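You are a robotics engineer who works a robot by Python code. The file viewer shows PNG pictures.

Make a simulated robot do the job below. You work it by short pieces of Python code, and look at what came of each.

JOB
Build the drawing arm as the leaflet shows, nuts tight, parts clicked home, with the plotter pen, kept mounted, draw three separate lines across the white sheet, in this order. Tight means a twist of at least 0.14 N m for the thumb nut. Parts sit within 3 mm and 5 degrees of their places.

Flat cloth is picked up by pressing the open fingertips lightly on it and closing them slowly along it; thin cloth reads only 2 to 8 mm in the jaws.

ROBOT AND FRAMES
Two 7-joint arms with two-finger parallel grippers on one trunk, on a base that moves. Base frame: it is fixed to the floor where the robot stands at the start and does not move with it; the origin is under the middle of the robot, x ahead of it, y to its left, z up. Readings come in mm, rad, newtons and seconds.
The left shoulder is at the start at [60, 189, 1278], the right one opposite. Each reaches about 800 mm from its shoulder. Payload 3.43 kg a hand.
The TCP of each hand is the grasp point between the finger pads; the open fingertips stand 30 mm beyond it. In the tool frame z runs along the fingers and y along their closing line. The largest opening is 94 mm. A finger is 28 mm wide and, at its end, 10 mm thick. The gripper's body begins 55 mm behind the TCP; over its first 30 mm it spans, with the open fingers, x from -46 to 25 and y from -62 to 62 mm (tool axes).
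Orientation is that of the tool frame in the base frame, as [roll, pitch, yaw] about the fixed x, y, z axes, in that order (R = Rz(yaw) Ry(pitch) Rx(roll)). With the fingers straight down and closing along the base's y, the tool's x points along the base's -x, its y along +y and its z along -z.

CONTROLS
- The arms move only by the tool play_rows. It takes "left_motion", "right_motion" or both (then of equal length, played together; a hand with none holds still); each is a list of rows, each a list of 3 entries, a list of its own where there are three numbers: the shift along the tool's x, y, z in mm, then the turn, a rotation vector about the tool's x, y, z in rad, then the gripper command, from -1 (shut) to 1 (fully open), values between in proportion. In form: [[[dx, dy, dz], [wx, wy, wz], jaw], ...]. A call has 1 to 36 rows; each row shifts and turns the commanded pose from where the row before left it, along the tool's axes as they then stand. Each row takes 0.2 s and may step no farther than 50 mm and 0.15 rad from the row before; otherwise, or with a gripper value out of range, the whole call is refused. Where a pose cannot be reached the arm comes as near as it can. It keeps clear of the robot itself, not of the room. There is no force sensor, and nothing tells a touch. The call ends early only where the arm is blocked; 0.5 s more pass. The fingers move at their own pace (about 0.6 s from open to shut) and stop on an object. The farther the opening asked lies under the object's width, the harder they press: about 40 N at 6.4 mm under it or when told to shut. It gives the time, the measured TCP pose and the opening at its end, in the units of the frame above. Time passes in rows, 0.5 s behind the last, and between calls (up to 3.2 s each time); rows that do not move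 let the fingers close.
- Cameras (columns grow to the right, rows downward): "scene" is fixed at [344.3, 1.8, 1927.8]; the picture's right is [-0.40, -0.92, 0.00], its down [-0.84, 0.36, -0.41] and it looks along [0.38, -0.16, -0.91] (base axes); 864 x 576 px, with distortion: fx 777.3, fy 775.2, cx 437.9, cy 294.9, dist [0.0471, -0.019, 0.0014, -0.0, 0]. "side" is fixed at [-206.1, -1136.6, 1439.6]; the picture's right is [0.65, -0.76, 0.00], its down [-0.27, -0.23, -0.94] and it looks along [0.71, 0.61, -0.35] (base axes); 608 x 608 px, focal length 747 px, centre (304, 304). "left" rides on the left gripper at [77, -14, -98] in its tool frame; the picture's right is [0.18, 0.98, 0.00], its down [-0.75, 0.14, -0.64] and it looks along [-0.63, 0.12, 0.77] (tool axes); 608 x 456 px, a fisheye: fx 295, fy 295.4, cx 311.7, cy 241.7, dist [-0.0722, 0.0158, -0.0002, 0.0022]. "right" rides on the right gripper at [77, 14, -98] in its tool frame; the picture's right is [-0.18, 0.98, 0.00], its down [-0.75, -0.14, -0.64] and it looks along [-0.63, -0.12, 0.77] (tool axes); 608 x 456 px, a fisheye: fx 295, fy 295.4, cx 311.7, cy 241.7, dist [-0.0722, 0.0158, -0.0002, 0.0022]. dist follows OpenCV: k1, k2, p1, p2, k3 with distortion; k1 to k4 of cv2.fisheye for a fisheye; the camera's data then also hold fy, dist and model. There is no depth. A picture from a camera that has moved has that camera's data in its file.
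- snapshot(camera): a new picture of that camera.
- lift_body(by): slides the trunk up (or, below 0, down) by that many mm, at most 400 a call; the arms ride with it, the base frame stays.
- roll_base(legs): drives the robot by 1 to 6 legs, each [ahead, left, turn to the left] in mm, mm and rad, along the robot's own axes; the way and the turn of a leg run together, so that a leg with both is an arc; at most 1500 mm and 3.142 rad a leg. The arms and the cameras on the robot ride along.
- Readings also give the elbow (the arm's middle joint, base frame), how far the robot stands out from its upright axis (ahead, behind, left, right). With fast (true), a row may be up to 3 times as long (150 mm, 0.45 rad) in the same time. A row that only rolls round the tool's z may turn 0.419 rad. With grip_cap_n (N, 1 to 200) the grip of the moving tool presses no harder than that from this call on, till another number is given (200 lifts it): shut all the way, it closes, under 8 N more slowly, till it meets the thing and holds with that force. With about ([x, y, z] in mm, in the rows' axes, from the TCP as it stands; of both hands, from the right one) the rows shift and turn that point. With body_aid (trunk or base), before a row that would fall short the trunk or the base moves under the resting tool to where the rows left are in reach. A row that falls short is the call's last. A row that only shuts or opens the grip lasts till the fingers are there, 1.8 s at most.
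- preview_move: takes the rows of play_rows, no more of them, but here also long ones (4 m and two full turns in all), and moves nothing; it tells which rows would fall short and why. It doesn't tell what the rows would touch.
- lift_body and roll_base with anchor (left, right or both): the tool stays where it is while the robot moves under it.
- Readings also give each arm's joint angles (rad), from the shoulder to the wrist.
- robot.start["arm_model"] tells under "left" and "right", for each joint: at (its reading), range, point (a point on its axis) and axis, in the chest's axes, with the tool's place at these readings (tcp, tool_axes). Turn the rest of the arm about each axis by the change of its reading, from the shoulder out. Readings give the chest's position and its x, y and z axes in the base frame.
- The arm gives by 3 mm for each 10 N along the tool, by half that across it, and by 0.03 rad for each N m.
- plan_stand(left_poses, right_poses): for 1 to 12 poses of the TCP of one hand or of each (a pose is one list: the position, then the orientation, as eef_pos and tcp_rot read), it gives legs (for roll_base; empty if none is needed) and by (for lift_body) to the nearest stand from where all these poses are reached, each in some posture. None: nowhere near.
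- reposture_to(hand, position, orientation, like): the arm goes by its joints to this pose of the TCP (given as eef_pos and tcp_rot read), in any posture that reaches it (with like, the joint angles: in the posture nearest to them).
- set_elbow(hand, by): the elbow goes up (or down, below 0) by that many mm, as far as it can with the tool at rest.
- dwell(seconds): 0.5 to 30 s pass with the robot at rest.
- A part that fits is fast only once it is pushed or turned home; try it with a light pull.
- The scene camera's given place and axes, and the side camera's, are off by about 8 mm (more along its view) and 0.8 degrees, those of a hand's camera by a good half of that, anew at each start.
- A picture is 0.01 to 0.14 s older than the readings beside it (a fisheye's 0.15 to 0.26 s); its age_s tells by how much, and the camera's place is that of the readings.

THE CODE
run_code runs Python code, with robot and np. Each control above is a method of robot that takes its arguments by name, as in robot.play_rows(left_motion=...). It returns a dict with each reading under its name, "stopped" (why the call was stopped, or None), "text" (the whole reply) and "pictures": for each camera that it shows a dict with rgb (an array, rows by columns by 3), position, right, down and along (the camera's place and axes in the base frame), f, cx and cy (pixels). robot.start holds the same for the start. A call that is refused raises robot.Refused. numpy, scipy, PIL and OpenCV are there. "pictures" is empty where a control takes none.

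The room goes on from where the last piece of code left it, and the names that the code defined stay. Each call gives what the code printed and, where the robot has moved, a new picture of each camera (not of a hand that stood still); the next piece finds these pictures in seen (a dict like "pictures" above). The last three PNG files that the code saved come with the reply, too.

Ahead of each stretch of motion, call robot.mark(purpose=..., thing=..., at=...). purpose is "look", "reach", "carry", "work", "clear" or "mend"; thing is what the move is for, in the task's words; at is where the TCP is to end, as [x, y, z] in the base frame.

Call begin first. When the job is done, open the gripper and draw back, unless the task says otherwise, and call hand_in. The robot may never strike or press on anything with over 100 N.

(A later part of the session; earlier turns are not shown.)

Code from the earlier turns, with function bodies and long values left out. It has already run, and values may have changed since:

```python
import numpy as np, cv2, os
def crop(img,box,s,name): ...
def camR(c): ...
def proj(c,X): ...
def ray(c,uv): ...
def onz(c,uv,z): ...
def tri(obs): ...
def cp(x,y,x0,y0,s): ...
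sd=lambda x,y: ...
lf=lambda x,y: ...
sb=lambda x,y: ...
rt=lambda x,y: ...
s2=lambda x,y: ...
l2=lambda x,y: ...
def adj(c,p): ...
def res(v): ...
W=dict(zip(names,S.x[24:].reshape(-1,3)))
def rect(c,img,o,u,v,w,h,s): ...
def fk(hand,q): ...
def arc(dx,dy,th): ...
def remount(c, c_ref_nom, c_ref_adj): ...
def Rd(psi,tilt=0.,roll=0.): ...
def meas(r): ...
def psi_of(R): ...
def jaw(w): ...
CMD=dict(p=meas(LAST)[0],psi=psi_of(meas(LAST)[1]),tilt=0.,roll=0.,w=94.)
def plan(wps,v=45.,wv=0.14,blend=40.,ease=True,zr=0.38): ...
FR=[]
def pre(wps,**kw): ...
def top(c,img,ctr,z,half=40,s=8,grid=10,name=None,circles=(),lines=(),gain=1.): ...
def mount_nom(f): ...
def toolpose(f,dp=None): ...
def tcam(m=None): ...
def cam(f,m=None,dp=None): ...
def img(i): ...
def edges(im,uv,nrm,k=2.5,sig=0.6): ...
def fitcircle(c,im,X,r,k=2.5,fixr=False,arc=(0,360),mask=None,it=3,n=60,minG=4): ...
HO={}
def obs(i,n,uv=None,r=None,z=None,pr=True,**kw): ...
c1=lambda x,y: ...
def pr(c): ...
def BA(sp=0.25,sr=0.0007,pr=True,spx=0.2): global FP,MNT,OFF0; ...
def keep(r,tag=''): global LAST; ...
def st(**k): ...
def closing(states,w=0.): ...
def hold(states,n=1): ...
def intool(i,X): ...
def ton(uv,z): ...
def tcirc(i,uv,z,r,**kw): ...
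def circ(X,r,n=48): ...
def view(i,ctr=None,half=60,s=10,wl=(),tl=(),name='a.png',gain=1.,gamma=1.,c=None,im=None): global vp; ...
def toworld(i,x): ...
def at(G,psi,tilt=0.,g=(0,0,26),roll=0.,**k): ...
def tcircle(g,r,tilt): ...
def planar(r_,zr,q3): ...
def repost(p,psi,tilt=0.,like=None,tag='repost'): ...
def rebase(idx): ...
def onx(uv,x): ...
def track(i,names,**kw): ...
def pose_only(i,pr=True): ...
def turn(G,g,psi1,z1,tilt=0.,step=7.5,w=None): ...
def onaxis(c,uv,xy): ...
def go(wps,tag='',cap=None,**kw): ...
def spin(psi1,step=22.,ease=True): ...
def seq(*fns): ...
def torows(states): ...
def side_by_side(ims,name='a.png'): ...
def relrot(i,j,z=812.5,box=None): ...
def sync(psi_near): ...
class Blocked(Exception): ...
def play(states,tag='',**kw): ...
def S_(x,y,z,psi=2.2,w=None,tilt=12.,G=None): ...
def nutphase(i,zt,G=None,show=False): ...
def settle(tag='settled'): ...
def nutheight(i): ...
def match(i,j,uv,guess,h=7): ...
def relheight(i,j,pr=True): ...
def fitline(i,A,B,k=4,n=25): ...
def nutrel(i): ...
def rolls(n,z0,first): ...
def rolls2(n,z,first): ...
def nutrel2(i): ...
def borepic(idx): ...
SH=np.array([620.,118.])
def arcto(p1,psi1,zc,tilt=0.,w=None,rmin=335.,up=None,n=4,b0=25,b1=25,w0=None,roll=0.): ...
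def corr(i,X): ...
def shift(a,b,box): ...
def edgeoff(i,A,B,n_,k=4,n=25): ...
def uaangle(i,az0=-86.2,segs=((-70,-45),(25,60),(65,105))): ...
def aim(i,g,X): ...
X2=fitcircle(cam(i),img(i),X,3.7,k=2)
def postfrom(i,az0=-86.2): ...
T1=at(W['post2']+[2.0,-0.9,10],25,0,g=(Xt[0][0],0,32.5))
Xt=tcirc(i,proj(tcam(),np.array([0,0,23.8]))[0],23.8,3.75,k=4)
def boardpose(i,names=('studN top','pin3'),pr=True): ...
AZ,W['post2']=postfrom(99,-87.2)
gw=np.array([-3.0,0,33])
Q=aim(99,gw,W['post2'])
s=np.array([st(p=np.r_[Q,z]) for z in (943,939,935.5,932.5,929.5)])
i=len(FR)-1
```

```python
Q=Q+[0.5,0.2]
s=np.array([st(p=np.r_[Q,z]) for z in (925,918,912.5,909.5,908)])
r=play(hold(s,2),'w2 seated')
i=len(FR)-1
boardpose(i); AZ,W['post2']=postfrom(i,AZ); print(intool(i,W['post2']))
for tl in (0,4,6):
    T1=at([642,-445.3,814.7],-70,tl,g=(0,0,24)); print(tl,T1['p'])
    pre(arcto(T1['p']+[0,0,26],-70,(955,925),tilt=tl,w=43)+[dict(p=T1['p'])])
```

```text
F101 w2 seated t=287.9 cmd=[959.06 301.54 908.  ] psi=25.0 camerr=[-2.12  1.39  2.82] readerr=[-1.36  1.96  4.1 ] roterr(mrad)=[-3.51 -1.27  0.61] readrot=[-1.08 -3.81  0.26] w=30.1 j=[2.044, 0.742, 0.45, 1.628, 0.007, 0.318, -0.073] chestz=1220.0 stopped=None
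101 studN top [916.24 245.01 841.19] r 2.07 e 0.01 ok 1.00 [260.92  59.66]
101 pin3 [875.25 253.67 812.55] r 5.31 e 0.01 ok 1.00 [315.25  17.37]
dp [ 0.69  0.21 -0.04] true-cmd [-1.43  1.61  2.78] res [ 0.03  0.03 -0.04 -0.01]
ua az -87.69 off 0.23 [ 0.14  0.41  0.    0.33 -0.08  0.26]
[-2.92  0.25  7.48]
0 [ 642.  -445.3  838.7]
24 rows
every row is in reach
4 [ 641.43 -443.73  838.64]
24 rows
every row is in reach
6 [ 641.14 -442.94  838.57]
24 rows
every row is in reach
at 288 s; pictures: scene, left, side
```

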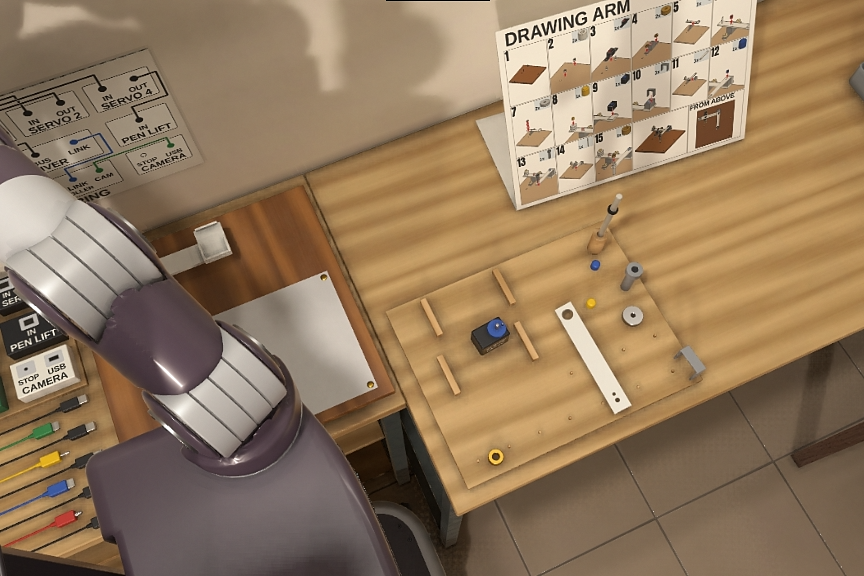

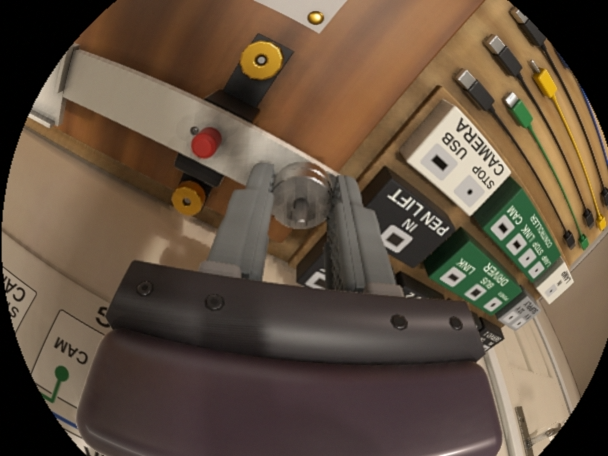

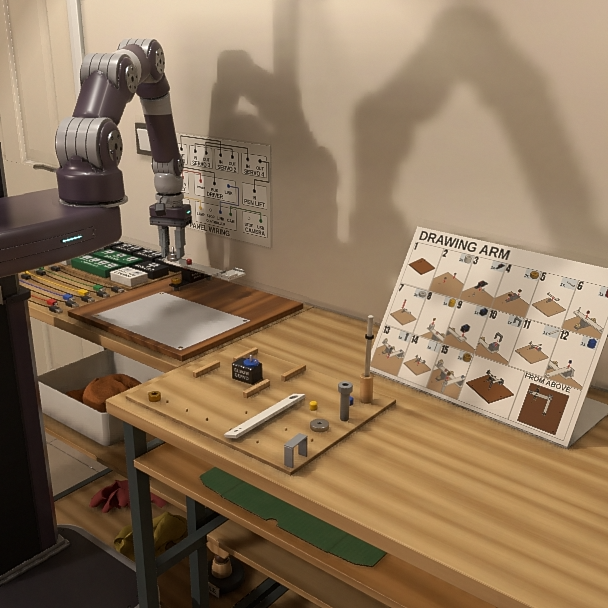

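```python
def arcto(p1,psi1,zc,tilt=0.,w=None,rmin=335.,rmax=410.,n=4,b0=25,b1=25,w0=None,roll=0.):
    p0=CMD['p']; p1=np.array(p1,float); d0=p0[:2]-SH; d1=p1[:2]-SH
    a0,a1=np.arctan2(d0[1],d0[0]),np.arctan2(d1[1],d1[0]); r0,r1=np.linalg.norm(d0),np.linalg.norm(d1)
    zc0,zc1=(zc,zc) if np.isscalar(zc) else zc
    wps=[dict(z=zc0,b=b0,**({} if w0 is None else dict(w=w0)))]
    for t in np.arange(1,n)/n:
        a=a0+(a1-a0)*t; rr=min(max(r0+(r1-r0)*t-(np.sin(np.pi*t)*max(0,(r0+r1)/2-rmin)*.8),rmin),rmax)
        wps.append(dict(p=np.r_[SH+rr*np.array([np.cos(a),np.sin(a)]),zc0+(zc1-zc0)*t],psi=CMD['psi']+(psi1-CMD['psi'])*t,tilt=CMD['tilt']+(tilt-CMD['tilt'])*t,roll=CMD['roll']+(roll-CMD['roll'])*t,b=150,**({} if w is None else dict(w=w))))
    wps.append(dict(p=np.r_[p1[:2],zc1],psi=psi1,tilt=tilt,roll=roll,b=b1)); wps.append(dict(p=p1))
    return wps
T1=at([642,-445.3,814.7],-70,4,g=(0,0,24))
robot.mark(purpose="reach",thing="steel weight 3",at=list(T1['p']+[0,0,26]))
s=seq(lambda:np.array([st(p=np.r_[Q,909.6],w=43),st(p=np.r_[Q,909.6],w=43)]),lambda:hold(plan(arcto(T1['p']+[0,0,26],-70,(955,918),tilt=4,w=43)),3))
print(min(np.linalg.norm(s[:,:2]-W['pen top'][:2],axis=1)))
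r=play(s,'over w3')
i=len(FR)-1
X=obs(i,'w3',k=5); X2=fitcircle(cam(i),img(i),X,3.7,k=2); print(X2, intool(i,X))
view(i,X,(140,100),4,wl=[circ(X,15.6),circ(X2[0],X2[1])])
```

```text
98.01152086795064
F102 over w3 t=294.2 cmd=[ 641.43 -443.73  864.64] psi=-70.0 camerr=[ 0.31  0.31 -1.21] readerr=[ 0.47  0.33 -0.14] roterr(mrad)=[-1.02 -1.34  1.7 ] readrot=[-2.11 -3.52  2.32] w=43.3 j=[0.002, 1.403, 0.113, 0.763, -0.033, 0.792, 0.342] chestz=1219.5 stopped=None
102 w3 [ 643.96 -444.45  814.81] r 15.60 e 0.15 ok 1.00 [305.42 174.21]
(array([ 643.95, -444.61,  814.81]), np.float64(3.7888892366639104), np.float64(0.1098919698103899), np.float64(1.0)) [ 1.73  1.69 48.62]
view origin 165 74 scale 4
at 294 s; pictures: scene, left, side, a.png
```

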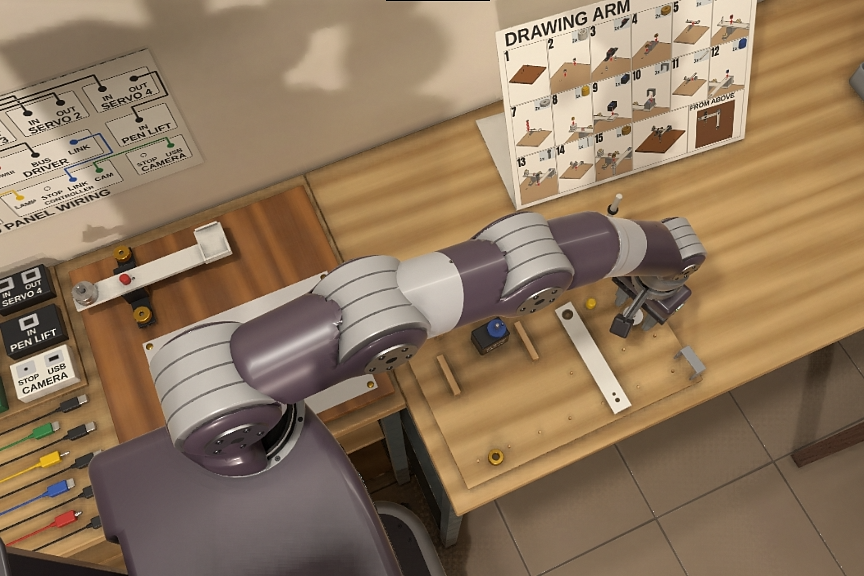

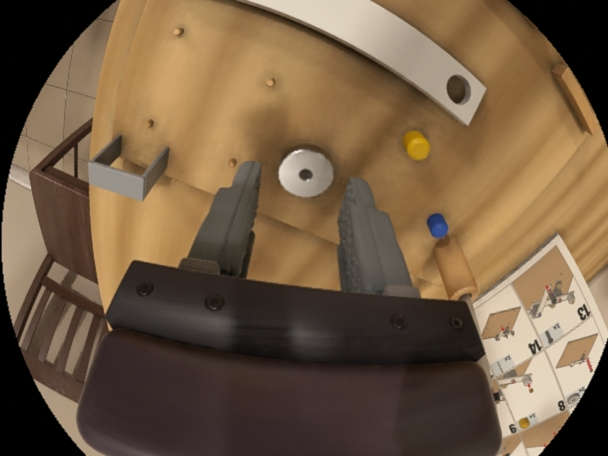

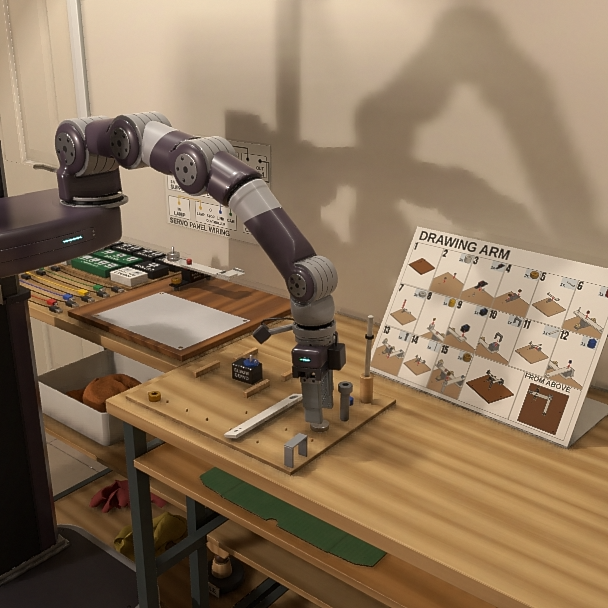

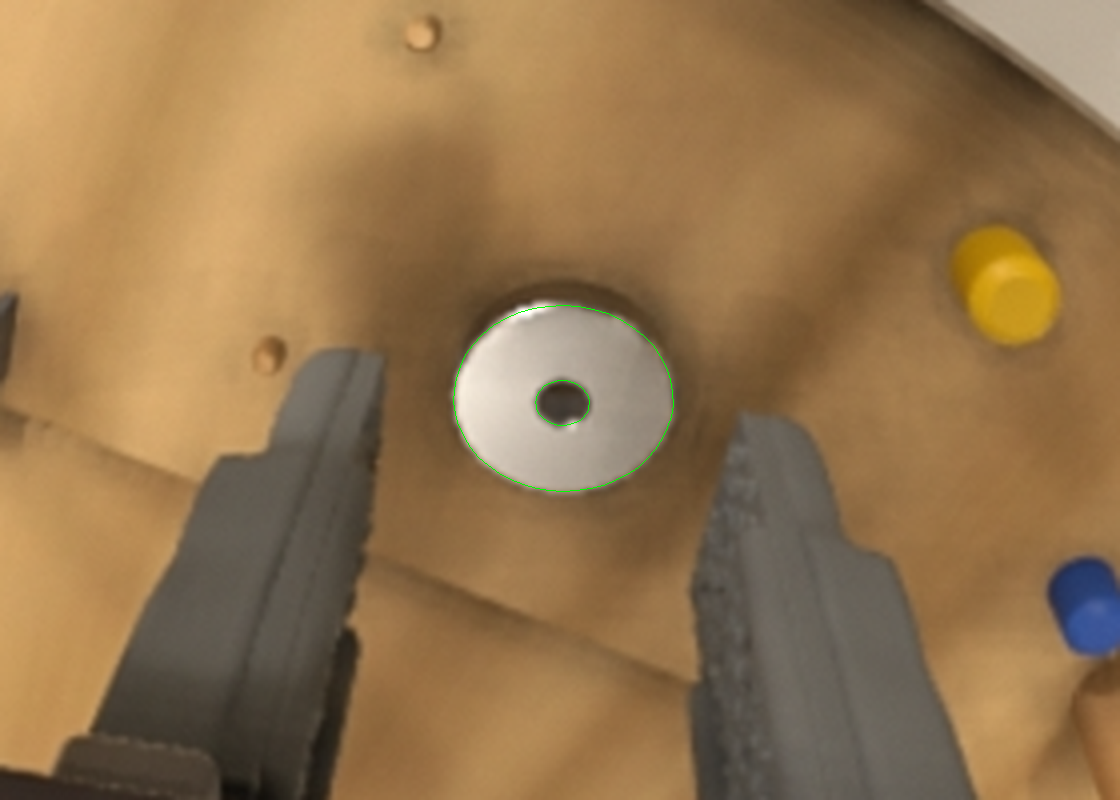

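```python
g_=np.array([0,0,24.]); Q=aim(102,g_,X2[0]); print(Q-CMD['p'][:2])
W['post2']=np.array([960.2,304.65,903.3])
robot.mark(purpose="reach",thing="steel weight 3",at=[Q[0],Q[1],839])
r=play(hold(closing(hold(plan([dict(p=np.r_[Q,838.9],w=39)],v=13)))),'grip w3',grip_cap_n=30)
i=len(FR)-1
c=cam(i); X2=fitcircle(c,img(i),X2[0],3.75,k=4); gw=intool(i,X2[0]); print(X2,gw)
assert 28<FR[-1]['w']<33
T1=at(W['post2']+[1.9,-1.6,10+8.5],25,4,g=gw)
robot.mark(purpose="carry",thing="steel weight 3",at=list(T1['p']))
s=hold(plan(arcto(T1['p'],25,(920,960),tilt=4,b1=12,b0=15)),3); print(min(np.linalg.norm(s[:,:2]-W['pen top'][:2],axis=1)))
r=play(s,'w3 over post')
i=len(FR)-1
boardpose(i); AZ,Pp=postfrom(i,AZ); print(Pp)
zt=toworld(i,gw)[2]; Xt=fitcircle(cam(i),img(i),toworld(i,gw),3.75,k=3); Xo=fitcircle(cam(i),img(i),Xt[0],15.55,k=2,arc=(0,360)); print(Xt,Xo)
view(i,(303,180),(50,50),9,wl=[circ(np.r_[Pp[:2],886],3.7),circ(np.r_[Pp[:2],886],15.4),circ(Pp,2.4),circ(Xo[0],Xo[1])],gamma=.8)
```

```text
[1.6 0.4]
F103 grip w3 t=296.2 cmd=[ 643.03 -443.33  838.9 ] psi=-70.0 camerr=[ 0.61 -1.14  0.12] readerr=[ 0.27  0.03 -0.8 ] roterr(mrad)=[2.88 1.44 3.87] readrot=[ 2.25 -0.87  2.25] w=28.8 j=[0.007, 1.506, 0.082, 0.681, -0.03, 0.806, 0.333] chestz=1219.4 stopped=None
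(array([ 644.59, -447.14,  814.81]), np.float64(3.896570246924191), np.float64(0.1086306482078947), np.float64(1.0)) [-1.22 -0.02 24.35]
97.36417037839527
F104 w3 over post t=302.1 cmd=[959.44 301.84 946.  ] psi=25.0 camerr=[1.13 0.75 2.52] readerr=[2.06 0.46 2.6 ] roterr(mrad)=[-1.04  0.31  3.42] readrot=[-0.46 -0.42  5.22] w=28.8 j=[2.042, 0.574, 0.531, 1.665, 0.016, 0.3, -0.075] chestz=1218.7 stopped=None
104 studN top [916.27 244.96 841.19] r 2.04 e 0.01 ok 1.00 [270.96  43.56]
104 pin3 [875.23 253.69 812.55] r 5.32 e 0.01 ok 1.00 [317.67   7.48]
dp [-0.6   1.48 -0.21] true-cmd [0.54 2.23 2.31] res [ 0.12  0.01 -0.07 -0.  ]
ua az -87.89 off 0.32 [ 0.26  0.56  0.    0.37 -0.18  0.2 ]
[960.48 304.59 903.3 ]
(array([962.58, 305.33, 924.11]), np.float64(3.8712909317484785), np.float64(0.21562774151126973), np.float64(1.0)) (array([962.91, 305.39, 924.11]), np.float64(15.520792386927598), np.float64(0.20013725287568734), np.float64(0.9))
view origin 253 130 scale 9
at 302 s; pictures: scene, left, side, a.png
```

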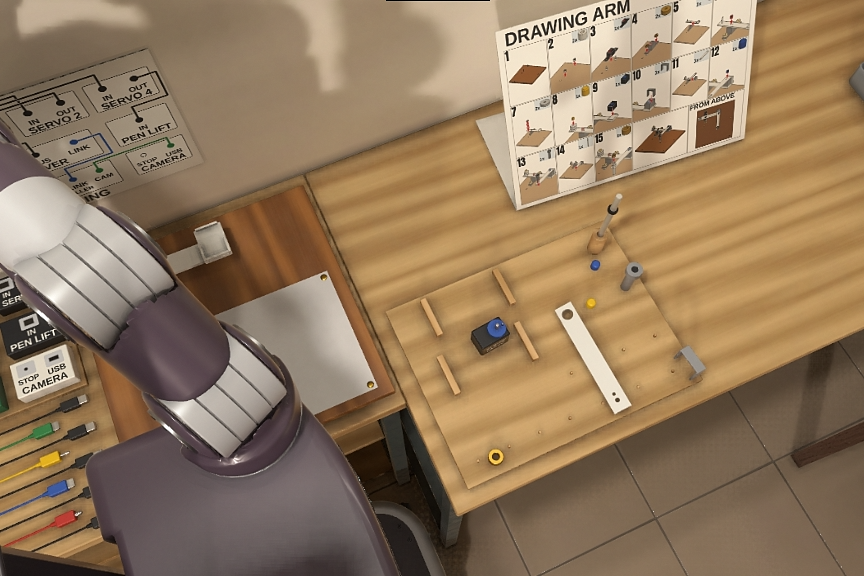

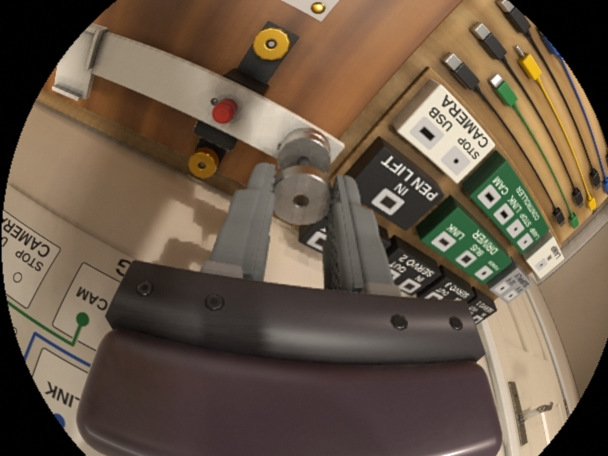

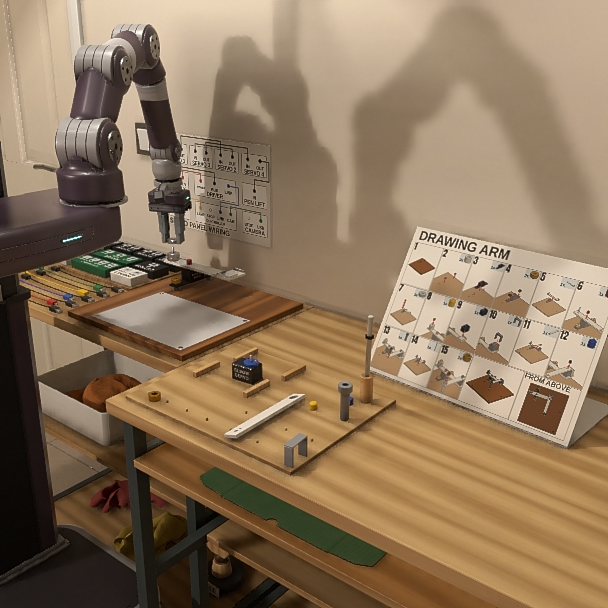

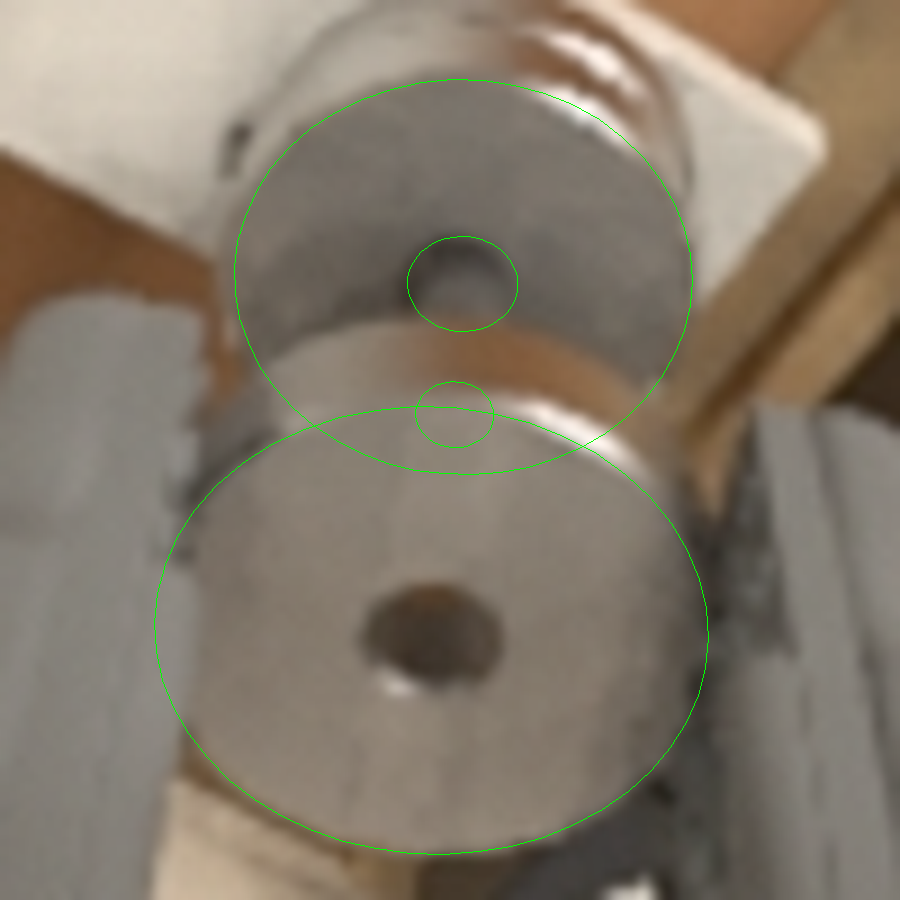

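```python
W['post2']=np.array([960.35,304.6,903.3]); gw=intool(104,(Xt[0]+Xo[0])/2); print(gw)
Q=aim(104,gw,W['post2'])
robot.mark(purpose="carry",thing="steel weight 3",at=[Q[0],Q[1],919])
s=np.array([st(p=np.r_[Q,z]) for z in (943,939,936.5)])
r=play(hold(s,3),'w3 near post')
i=len(FR)-1
boardpose(i); print(toworld(i,gw),W['post2'])
```

```text
[-1.37  0.01 24.36]
F105 w3 near post t=303.4 cmd=[957.05 301.08 936.5 ] psi=25.0 camerr=[-0.77  3.03  1.21] readerr=[-0.05  1.82  1.4 ] roterr(mrad)=[-1.03  0.5   5.08] readrot=[-0.46 -0.42  5.22] w=28.8 j=[2.046, 0.59, 0.546, 1.665, 0.019, 0.271, -0.082] chestz=1218.7 stopped=None
105 studN top [916.26 245.04 841.19] r 2.04 e 0.01 ok 1.00 [267.66  51.2 ]
105 pin3 [875.27 253.69 812.55] r 5.27 e 0.12 ok 1.00 [316.62  12.26]
dp [-0.6  -1.86 -0.02] true-cmd [-1.37  1.16  1.19] res [ 0.   -0.02 -0.04 -0.04]
[958.44 303.53 913.49] [960.35 304.6  903.3 ]
at 303 s; pictures: scene, left, side
```

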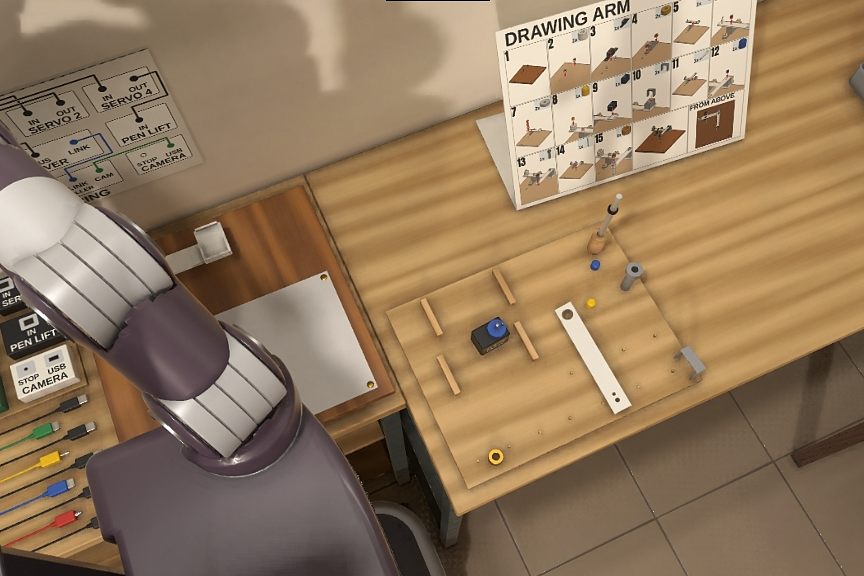

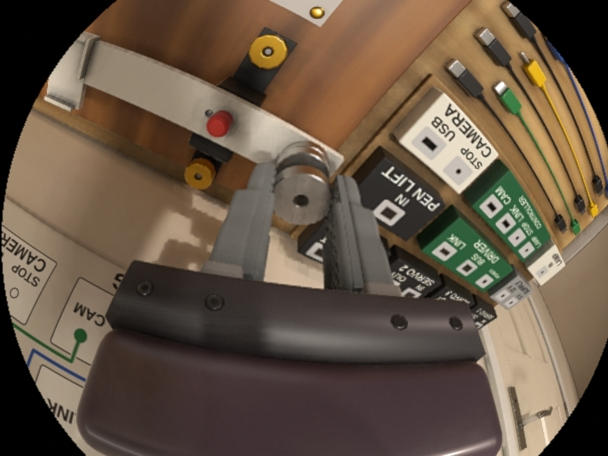

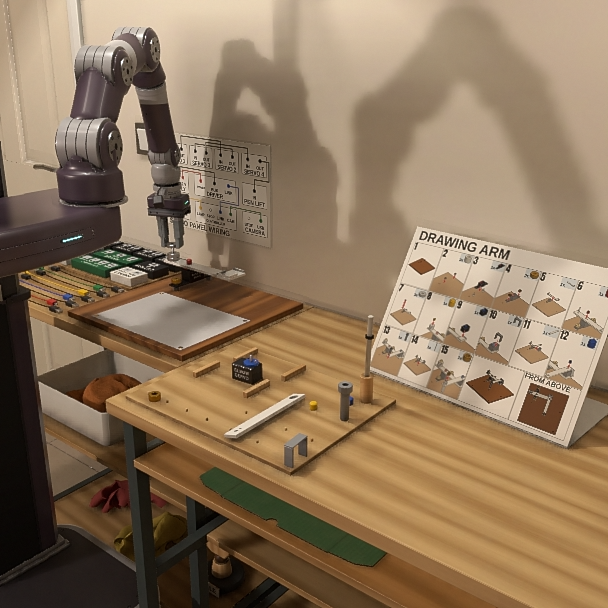

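```python
Q=CMD['p'][:2]+[1.85,0.95]
s=np.array([st(p=np.r_[Q,z]) for z in (936,935,933,930.5,928)])
r=play(hold(s,2),'w3 on post')
i=len(FR)-1
boardpose(i); print(toworld(i,gw),W['post2'])
view(i,(303,195),(45,45),10,gamma=.8)
```

```text
F106 w3 on post t=304.9 cmd=[958.9  302.03 928.  ] psi=25.0 camerr=[-1.25  1.28  0.91] readerr=[0.1  1.17 1.7 ] roterr(mrad)=[-1.98 -0.14  5.01] readrot=[-0.46 -0.42  5.22] w=28.8 j=[2.044, 0.618, 0.55, 1.646, 0.017, 0.258, -0.079] chestz=1218.6 stopped=None
106 studN top [916.19 245.05 841.19] r 2.04 e 0.10 ok 1.00 [266.    50.24]
106 pin3 [875.35 253.65 812.55] r 5.28 e 0.01 ok 1.00 [317.01   9.97]
dp [-0.62 -0.33  0.27] true-cmd [-1.88  0.96  1.18] res [-0.06  0.05  0.08 -0.08]
[959.79 304.25 904.97] [960.35 304.6  903.3 ]
view origin 258 150 scale 10
at 305 s; pictures: scene, left, side, a.png
```

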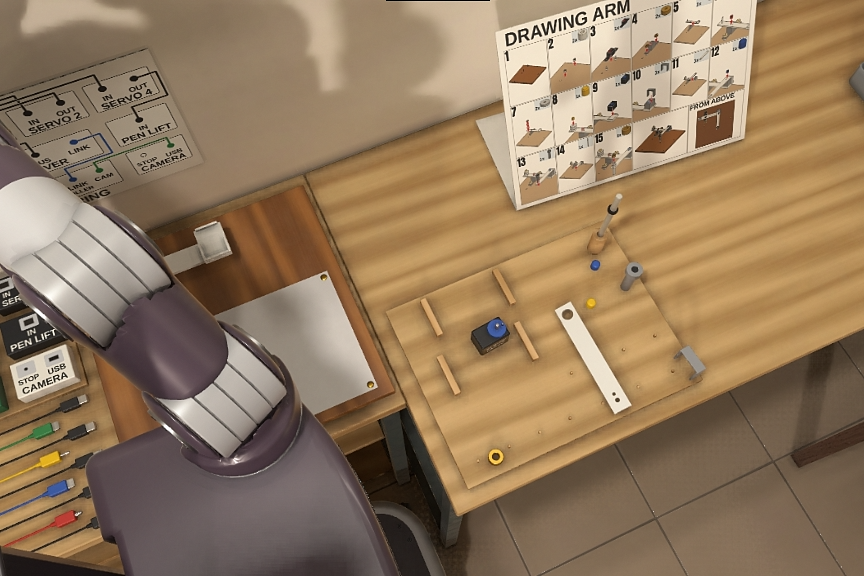

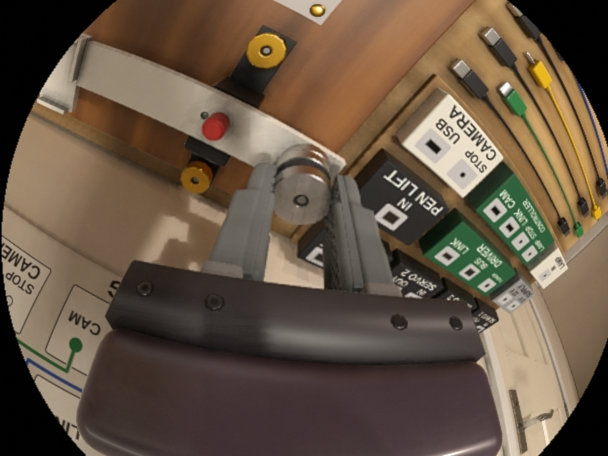

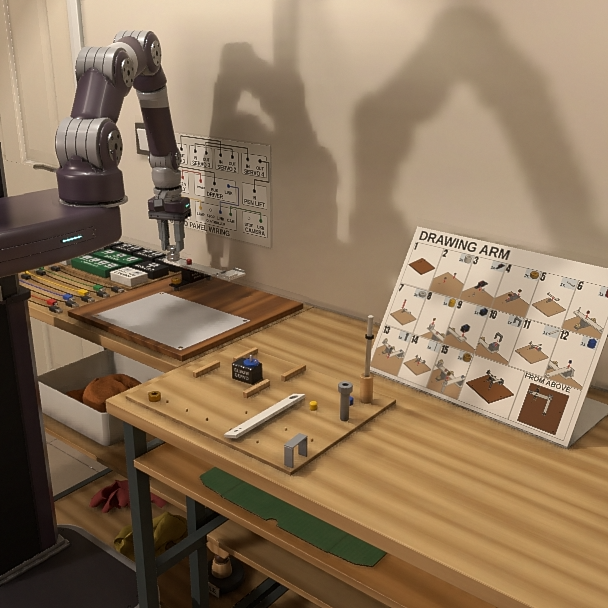

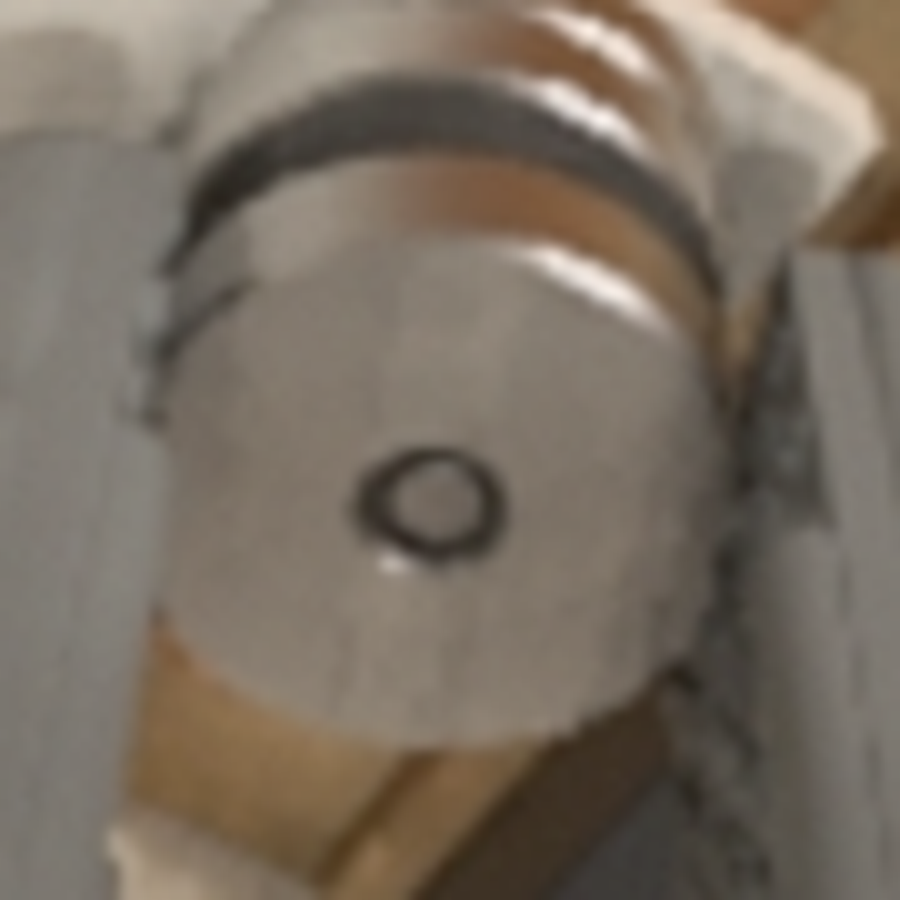

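```python
Q=Q+[0.3,0.2]
s=np.array([st(p=np.r_[Q,z]) for z in (924,920,917.5,916.2)])
r=play(hold(s,2),'w3 seated')
i=len(FR)-1
boardpose(i); AZ,Pp=postfrom(i,AZ); print(Pp,toworld(i,gw))
ims=[]
for j in (102,103):
    c=cam(j)
    for n,X0 in (('y',[686,-395]),('b',[741,-432])):
        d=np.array(X0)-np.array(c['position'])[:2]; a=np.degrees(np.arctan2(-d[1],-d[0]))
        Xf=fitcircle(c,img(j),np.r_[X0,806],7,k=5,arc=(a-75,a+75)); Xf=fitcircle(c,img(j),Xf[0],7,k=2,arc=(a-75,a+75),fixr=True)
        print(j,n,Xf)
        ims.append(view(j,np.r_[Xf[0][:2],812],(20,20),10,wl=[circ(Xf[0],7),circ(np.r_[Xf[0][:2],818],4.85),circ(np.r_[Xf[0][:2],816.5],7)],name=None))
side_by_side(ims)
```

```text
F107 w3 seated t=306.2 cmd=[959.2  302.23 916.2 ] psi=25.0 camerr=[-1.51  0.68  4.79] readerr=[-0.7   1.47  4.6 ] roterr(mrad)=[-2.72 -1.83  7.3 ] readrot=[-0.51 -2.65  5.15] w=28.8 j=[2.047, 0.641, 0.555, 1.63, 0.026, 0.243, -0.089] chestz=1219.3 stopped=None
107 studN top [916.28 245.03 841.19] r 2.05 e 0.00 ok 1.00 [263.25  50.86]
107 pin3 [875.23 253.64 812.55] r 5.33 e 0.01 ok 1.00 [317.03   8.57]
dp [-0.62  0.74 -0.19] true-cmd [-2.13  1.42  4.6 ] res [ 0.04 -0.04 -0.01  0.05]
ua az -87.19 off 0.31 [-0.23  0.17  0.61  1.05  1.13  1.55]
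[959.77 304.57 903.3 ] [959.88 304.91 896.6 ]
102 y (array([ 687.56, -394.77,  806.  ]), 7, np.float64(0.1107106246543057), np.float64(1.0))
view origin 396 125 scale 10
102 b (array([ 743.9 , -431.43,  806.  ]), 7, np.float64(0.11904717851035734), np.float64(1.0))
view origin 417 205 scale 10
103 y (array([ 686.48, -397.3 ,  806.  ]), 7, np.float64(0.09419250336362801), np.float64(1.0))
view origin 404 145 scale 10
103 b (array([ 743.14, -434.05,  806.  ]), 7, np.float64(0.12056734507793491), np.float64(1.0))
view origin 423 231 scale 10
at 306 s; pictures: scene, left, side, a.png
```

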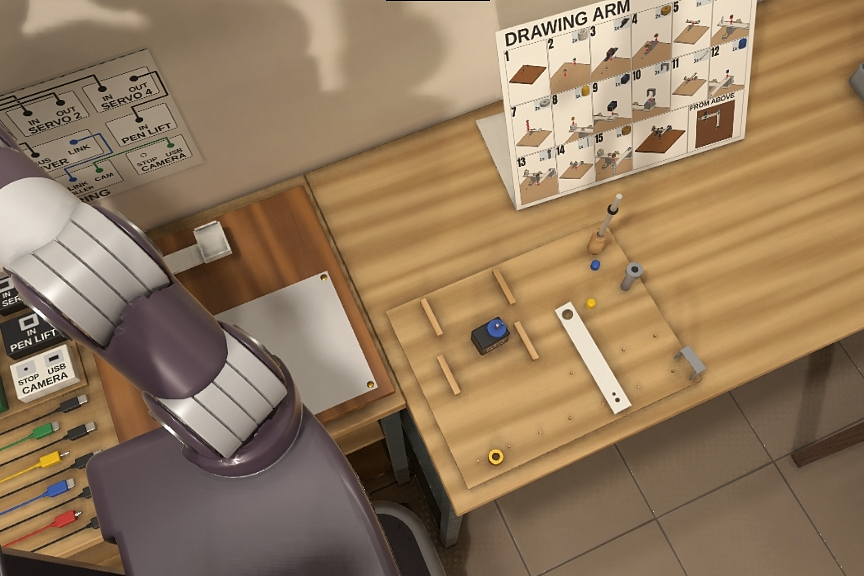

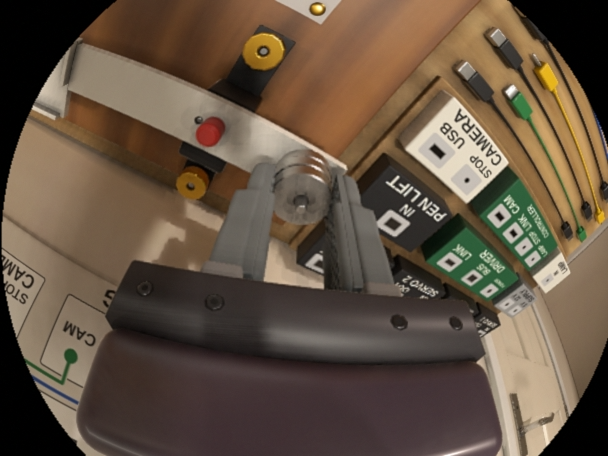

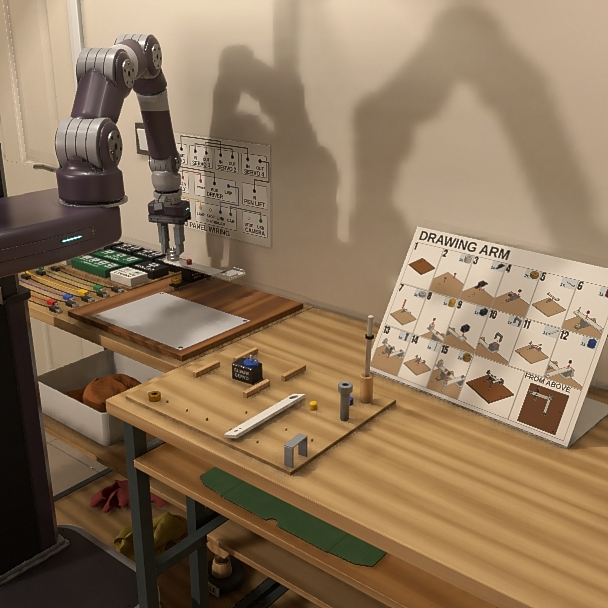

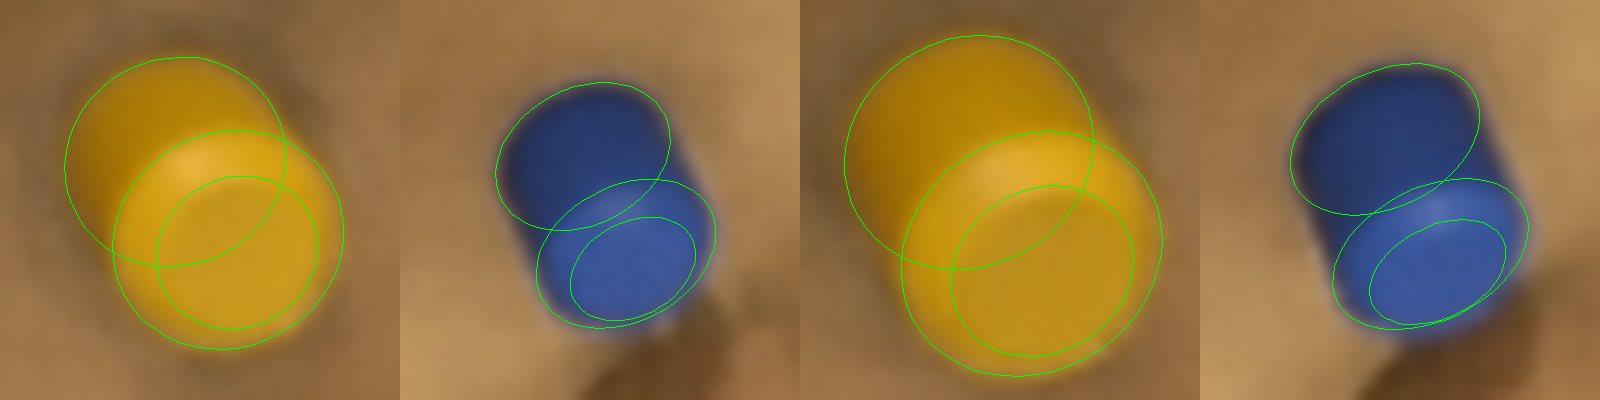

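```python
W['ycap']=np.array([687,-396,818.]); W['bcap']=np.array([743.5,-432.7,818.])
robot.mark(purpose="reach",thing="yellow cap",at=[687,-396,864])
s=seq(lambda:np.array([st(p=np.r_[Q,919]),st(p=np.r_[Q,919.3],w=41),st(p=np.r_[Q,919.3],w=41)]),lambda:hold(plan(arcto([687,-396,864],-85,(955,915),tilt=0,w=26)),3))
print(min(np.linalg.norm(s[:,:2]-W['pen top'][:2],axis=1)))
r=play(s,'over yellow cap')
i=len(FR)-1
def capfoot(i,X0,z=806.):
    c=cam(i); d=np.array(X0[:2])-np.array(c['position'])[:2]; a=np.degrees(np.arctan2(-d[1],-d[0]))
    Xf=fitcircle(c,img(i),np.r_[X0[:2],z],7,k=5,arc=(a-75,a+75)); return fitcircle(c,img(i),Xf[0],7,k=2,arc=(a-75,a+75),fixr=True)
Xf=capfoot(i,W['ycap']); print(Xf,intool(i,Xf[0]))
view(i,Xf[0],(100,80),5,wl=[circ(Xf[0],7),circ(np.r_[Xf[0][:2],818],4.85),circ(np.r_[Xf[0][:2],816.5],7)])
```

```text
96.89190303816149
F108 over yellow cap t=312.1 cmd=[ 687. -396.  864.] psi=-85.0 camerr=[-2.02 -0.01  2.11] readerr=[-0.9 -0.7  0.7] roterr(mrad)=[ 2.94 -1.51  3.92] readrot=[ 3.13 -1.32  3.93] w=26.2 j=[0.099, 1.229, 0.255, 0.934, -0.002, 0.724, -0.038] chestz=1219.2 stopped=None
(array([ 685.19, -396.5 ,  806.  ]), 7, np.float64(0.13149738608321437), np.float64(1.0)) [-0.68  0.06 60.11]
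view origin 202 88 scale 5
at 312 s; pictures: scene, left, side, a.png
```

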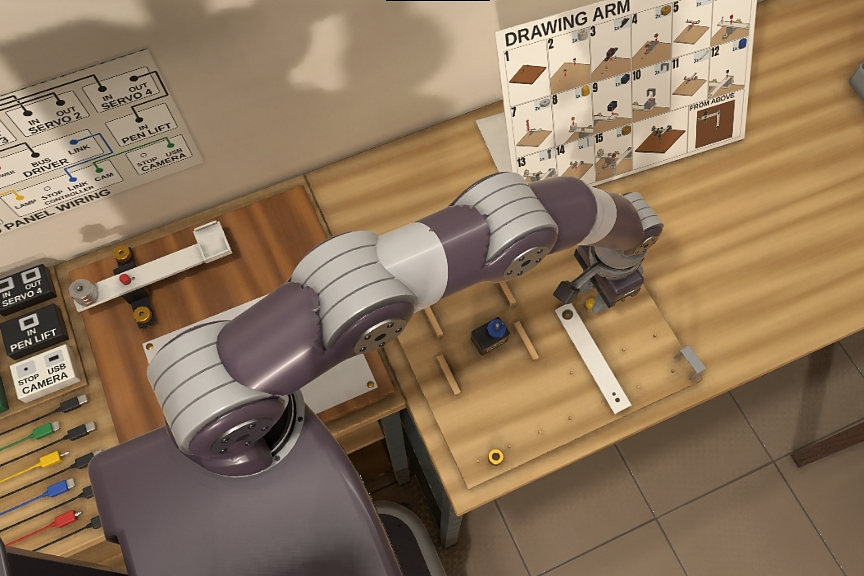

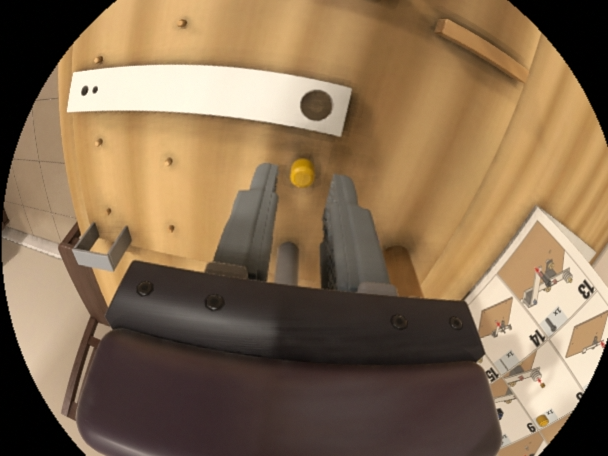

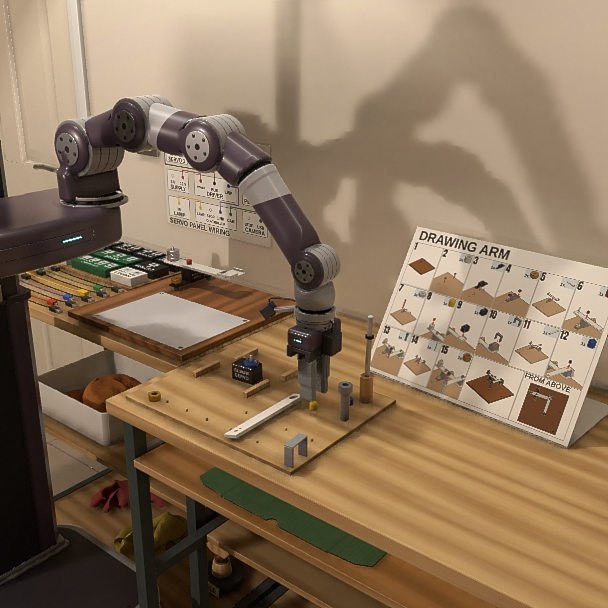

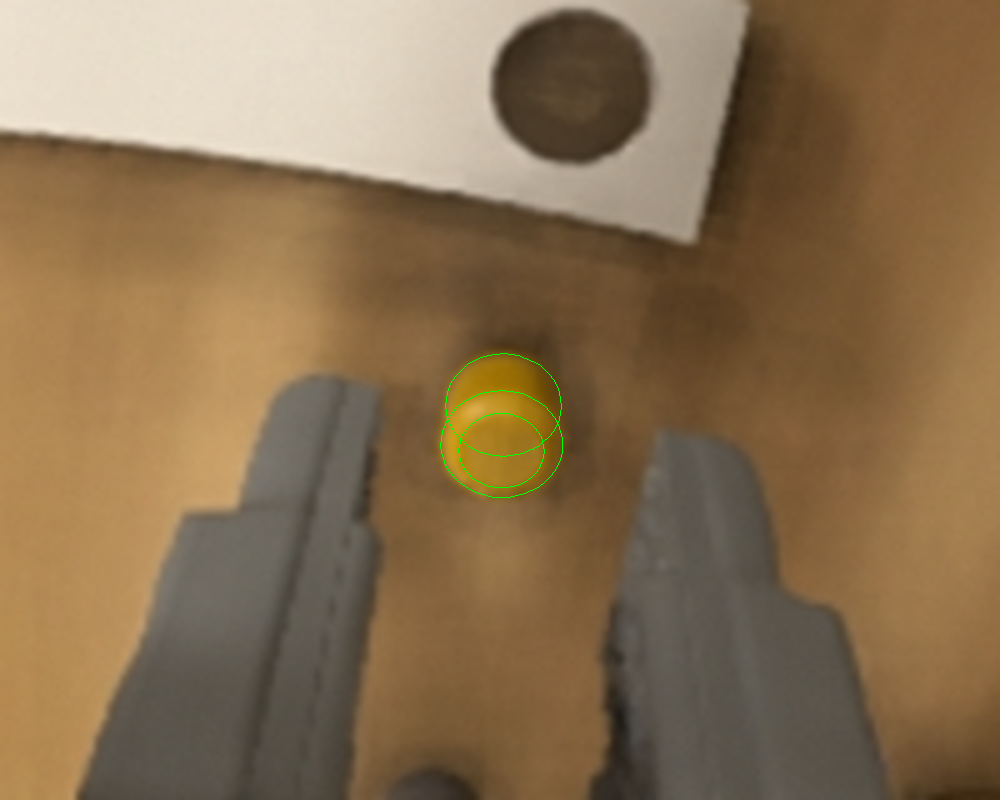

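```python
robot.mark(purpose="reach",thing="yellow cap",at=[687,-396,839.5])
r=play(hold(closing(hold(plan([dict(p=[687,-396.2,839.5])],v=13)))),'grip yellow cap',grip_cap_n=40)
i=len(FR)-1
Xf=capfoot(i,Xf[0]); gc=intool(i,Xf[0]); print(Xf,gc)
assert 11<FR[-1]['w']<15
W['post2']=np.array([959.7,304.6,903.3])
T1=at(W['post2']+[1.7,-1.1,21],25,0,g=(gc[0],0,gc[2]))
robot.mark(purpose="carry",thing="yellow cap",at=list(T1['p']))
s=hold(plan(arcto(T1['p'],25,(915,968),tilt=0,b1=10,b0=15)),3); print(min(np.linalg.norm(s[:,:2]-W['pen top'][:2],axis=1)))
r=play(s,'yellow cap over post')
i=len(FR)-1
boardpose(i); AZ,Pp=postfrom(i,-87.2); print(Pp)
Xc=tcirc(i,proj(tcam(),np.array([gc[0],0,gc[2]]))[0],gc[2],7,k=2.5,arc=(-55,55),fixr=True); print(Xc, intool(i,Pp))
Xp=fitcircle(cam(i),img(i),np.r_[Pp[:2],896.5],15.4,k=2,arc=(120,290)); print(Xp)
view(i,(303,175),(50,50),9,wl=[circ(np.r_[Pp[:2],896.5],3.7),circ(np.r_[Pp[:2],896.5],15.4),circ(Pp,2.4)],tl=[circ(Xc[0],7)],gamma=.8)
```

```text
F109 grip yellow cap t=314.6 cmd=[ 687.  -396.2  839.5] psi=-85.0 camerr=[-1.2   0.15  0.88] readerr=[0.3 0.5 1.5] roterr(mrad)=[ 4.6  -0.97  3.58] readrot=[ 5.12 -1.14  5.93] w=12.9 j=[0.101, 1.307, 0.244, 0.876, -0.002, 0.714, -0.038] chestz=1219.3 stopped=None
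(array([ 685.77, -395.17,  806.  ]), 7, np.float64(0.1305108849829762), np.float64(1.0)) [ 0.73 -0.   34.38]
97.41646735898728
F110 yellow cap over post t=320.1 cmd=[962.06 303.81 958.68] psi=25.0 camerr=[-0.72  1.18  0.38] readerr=[-1.86  0.69  1.22] roterr(mrad)=[-2.16 -2.46  0.95] readrot=[-3.26 -1.52 -1.74] w=12.9 j=[2.046, 0.56, 0.536, 1.602, 0.007, 0.442, -0.075] chestz=1219.9 stopped=None
110 studN top [916.2  245.03 841.19] r 2.00 e 0.01 ok 1.00 [269.82  52.  ]
110 pin3 [875.41 253.65 812.55] r 5.31 e 0.00 ok 1.00 [312.56  19.12]
dp [-2.2   0.71  0.18] true-cmd [-2.92  1.88  0.56] res [-0.03  0.05  0.11 -0.12]
ua az -87.27 off -0.07 [-0.09  0.   -0.18  0.   -0.28 -0.1 ]
[959.47 304.55 903.3 ]
(array([ 0.69, -0.18, 34.38]), 7, np.float64(0.10663365828252616), np.float64(1.0)) [ 0.24 -1.02 55.95]
(array([958.03, 303.93, 896.5 ]), np.float64(15.077089318170266), np.float64(0.1458003621649957), np.float64(1.0))
view origin 253 125 scale 9
at 320 s; pictures: scene, left, side, a.png
```

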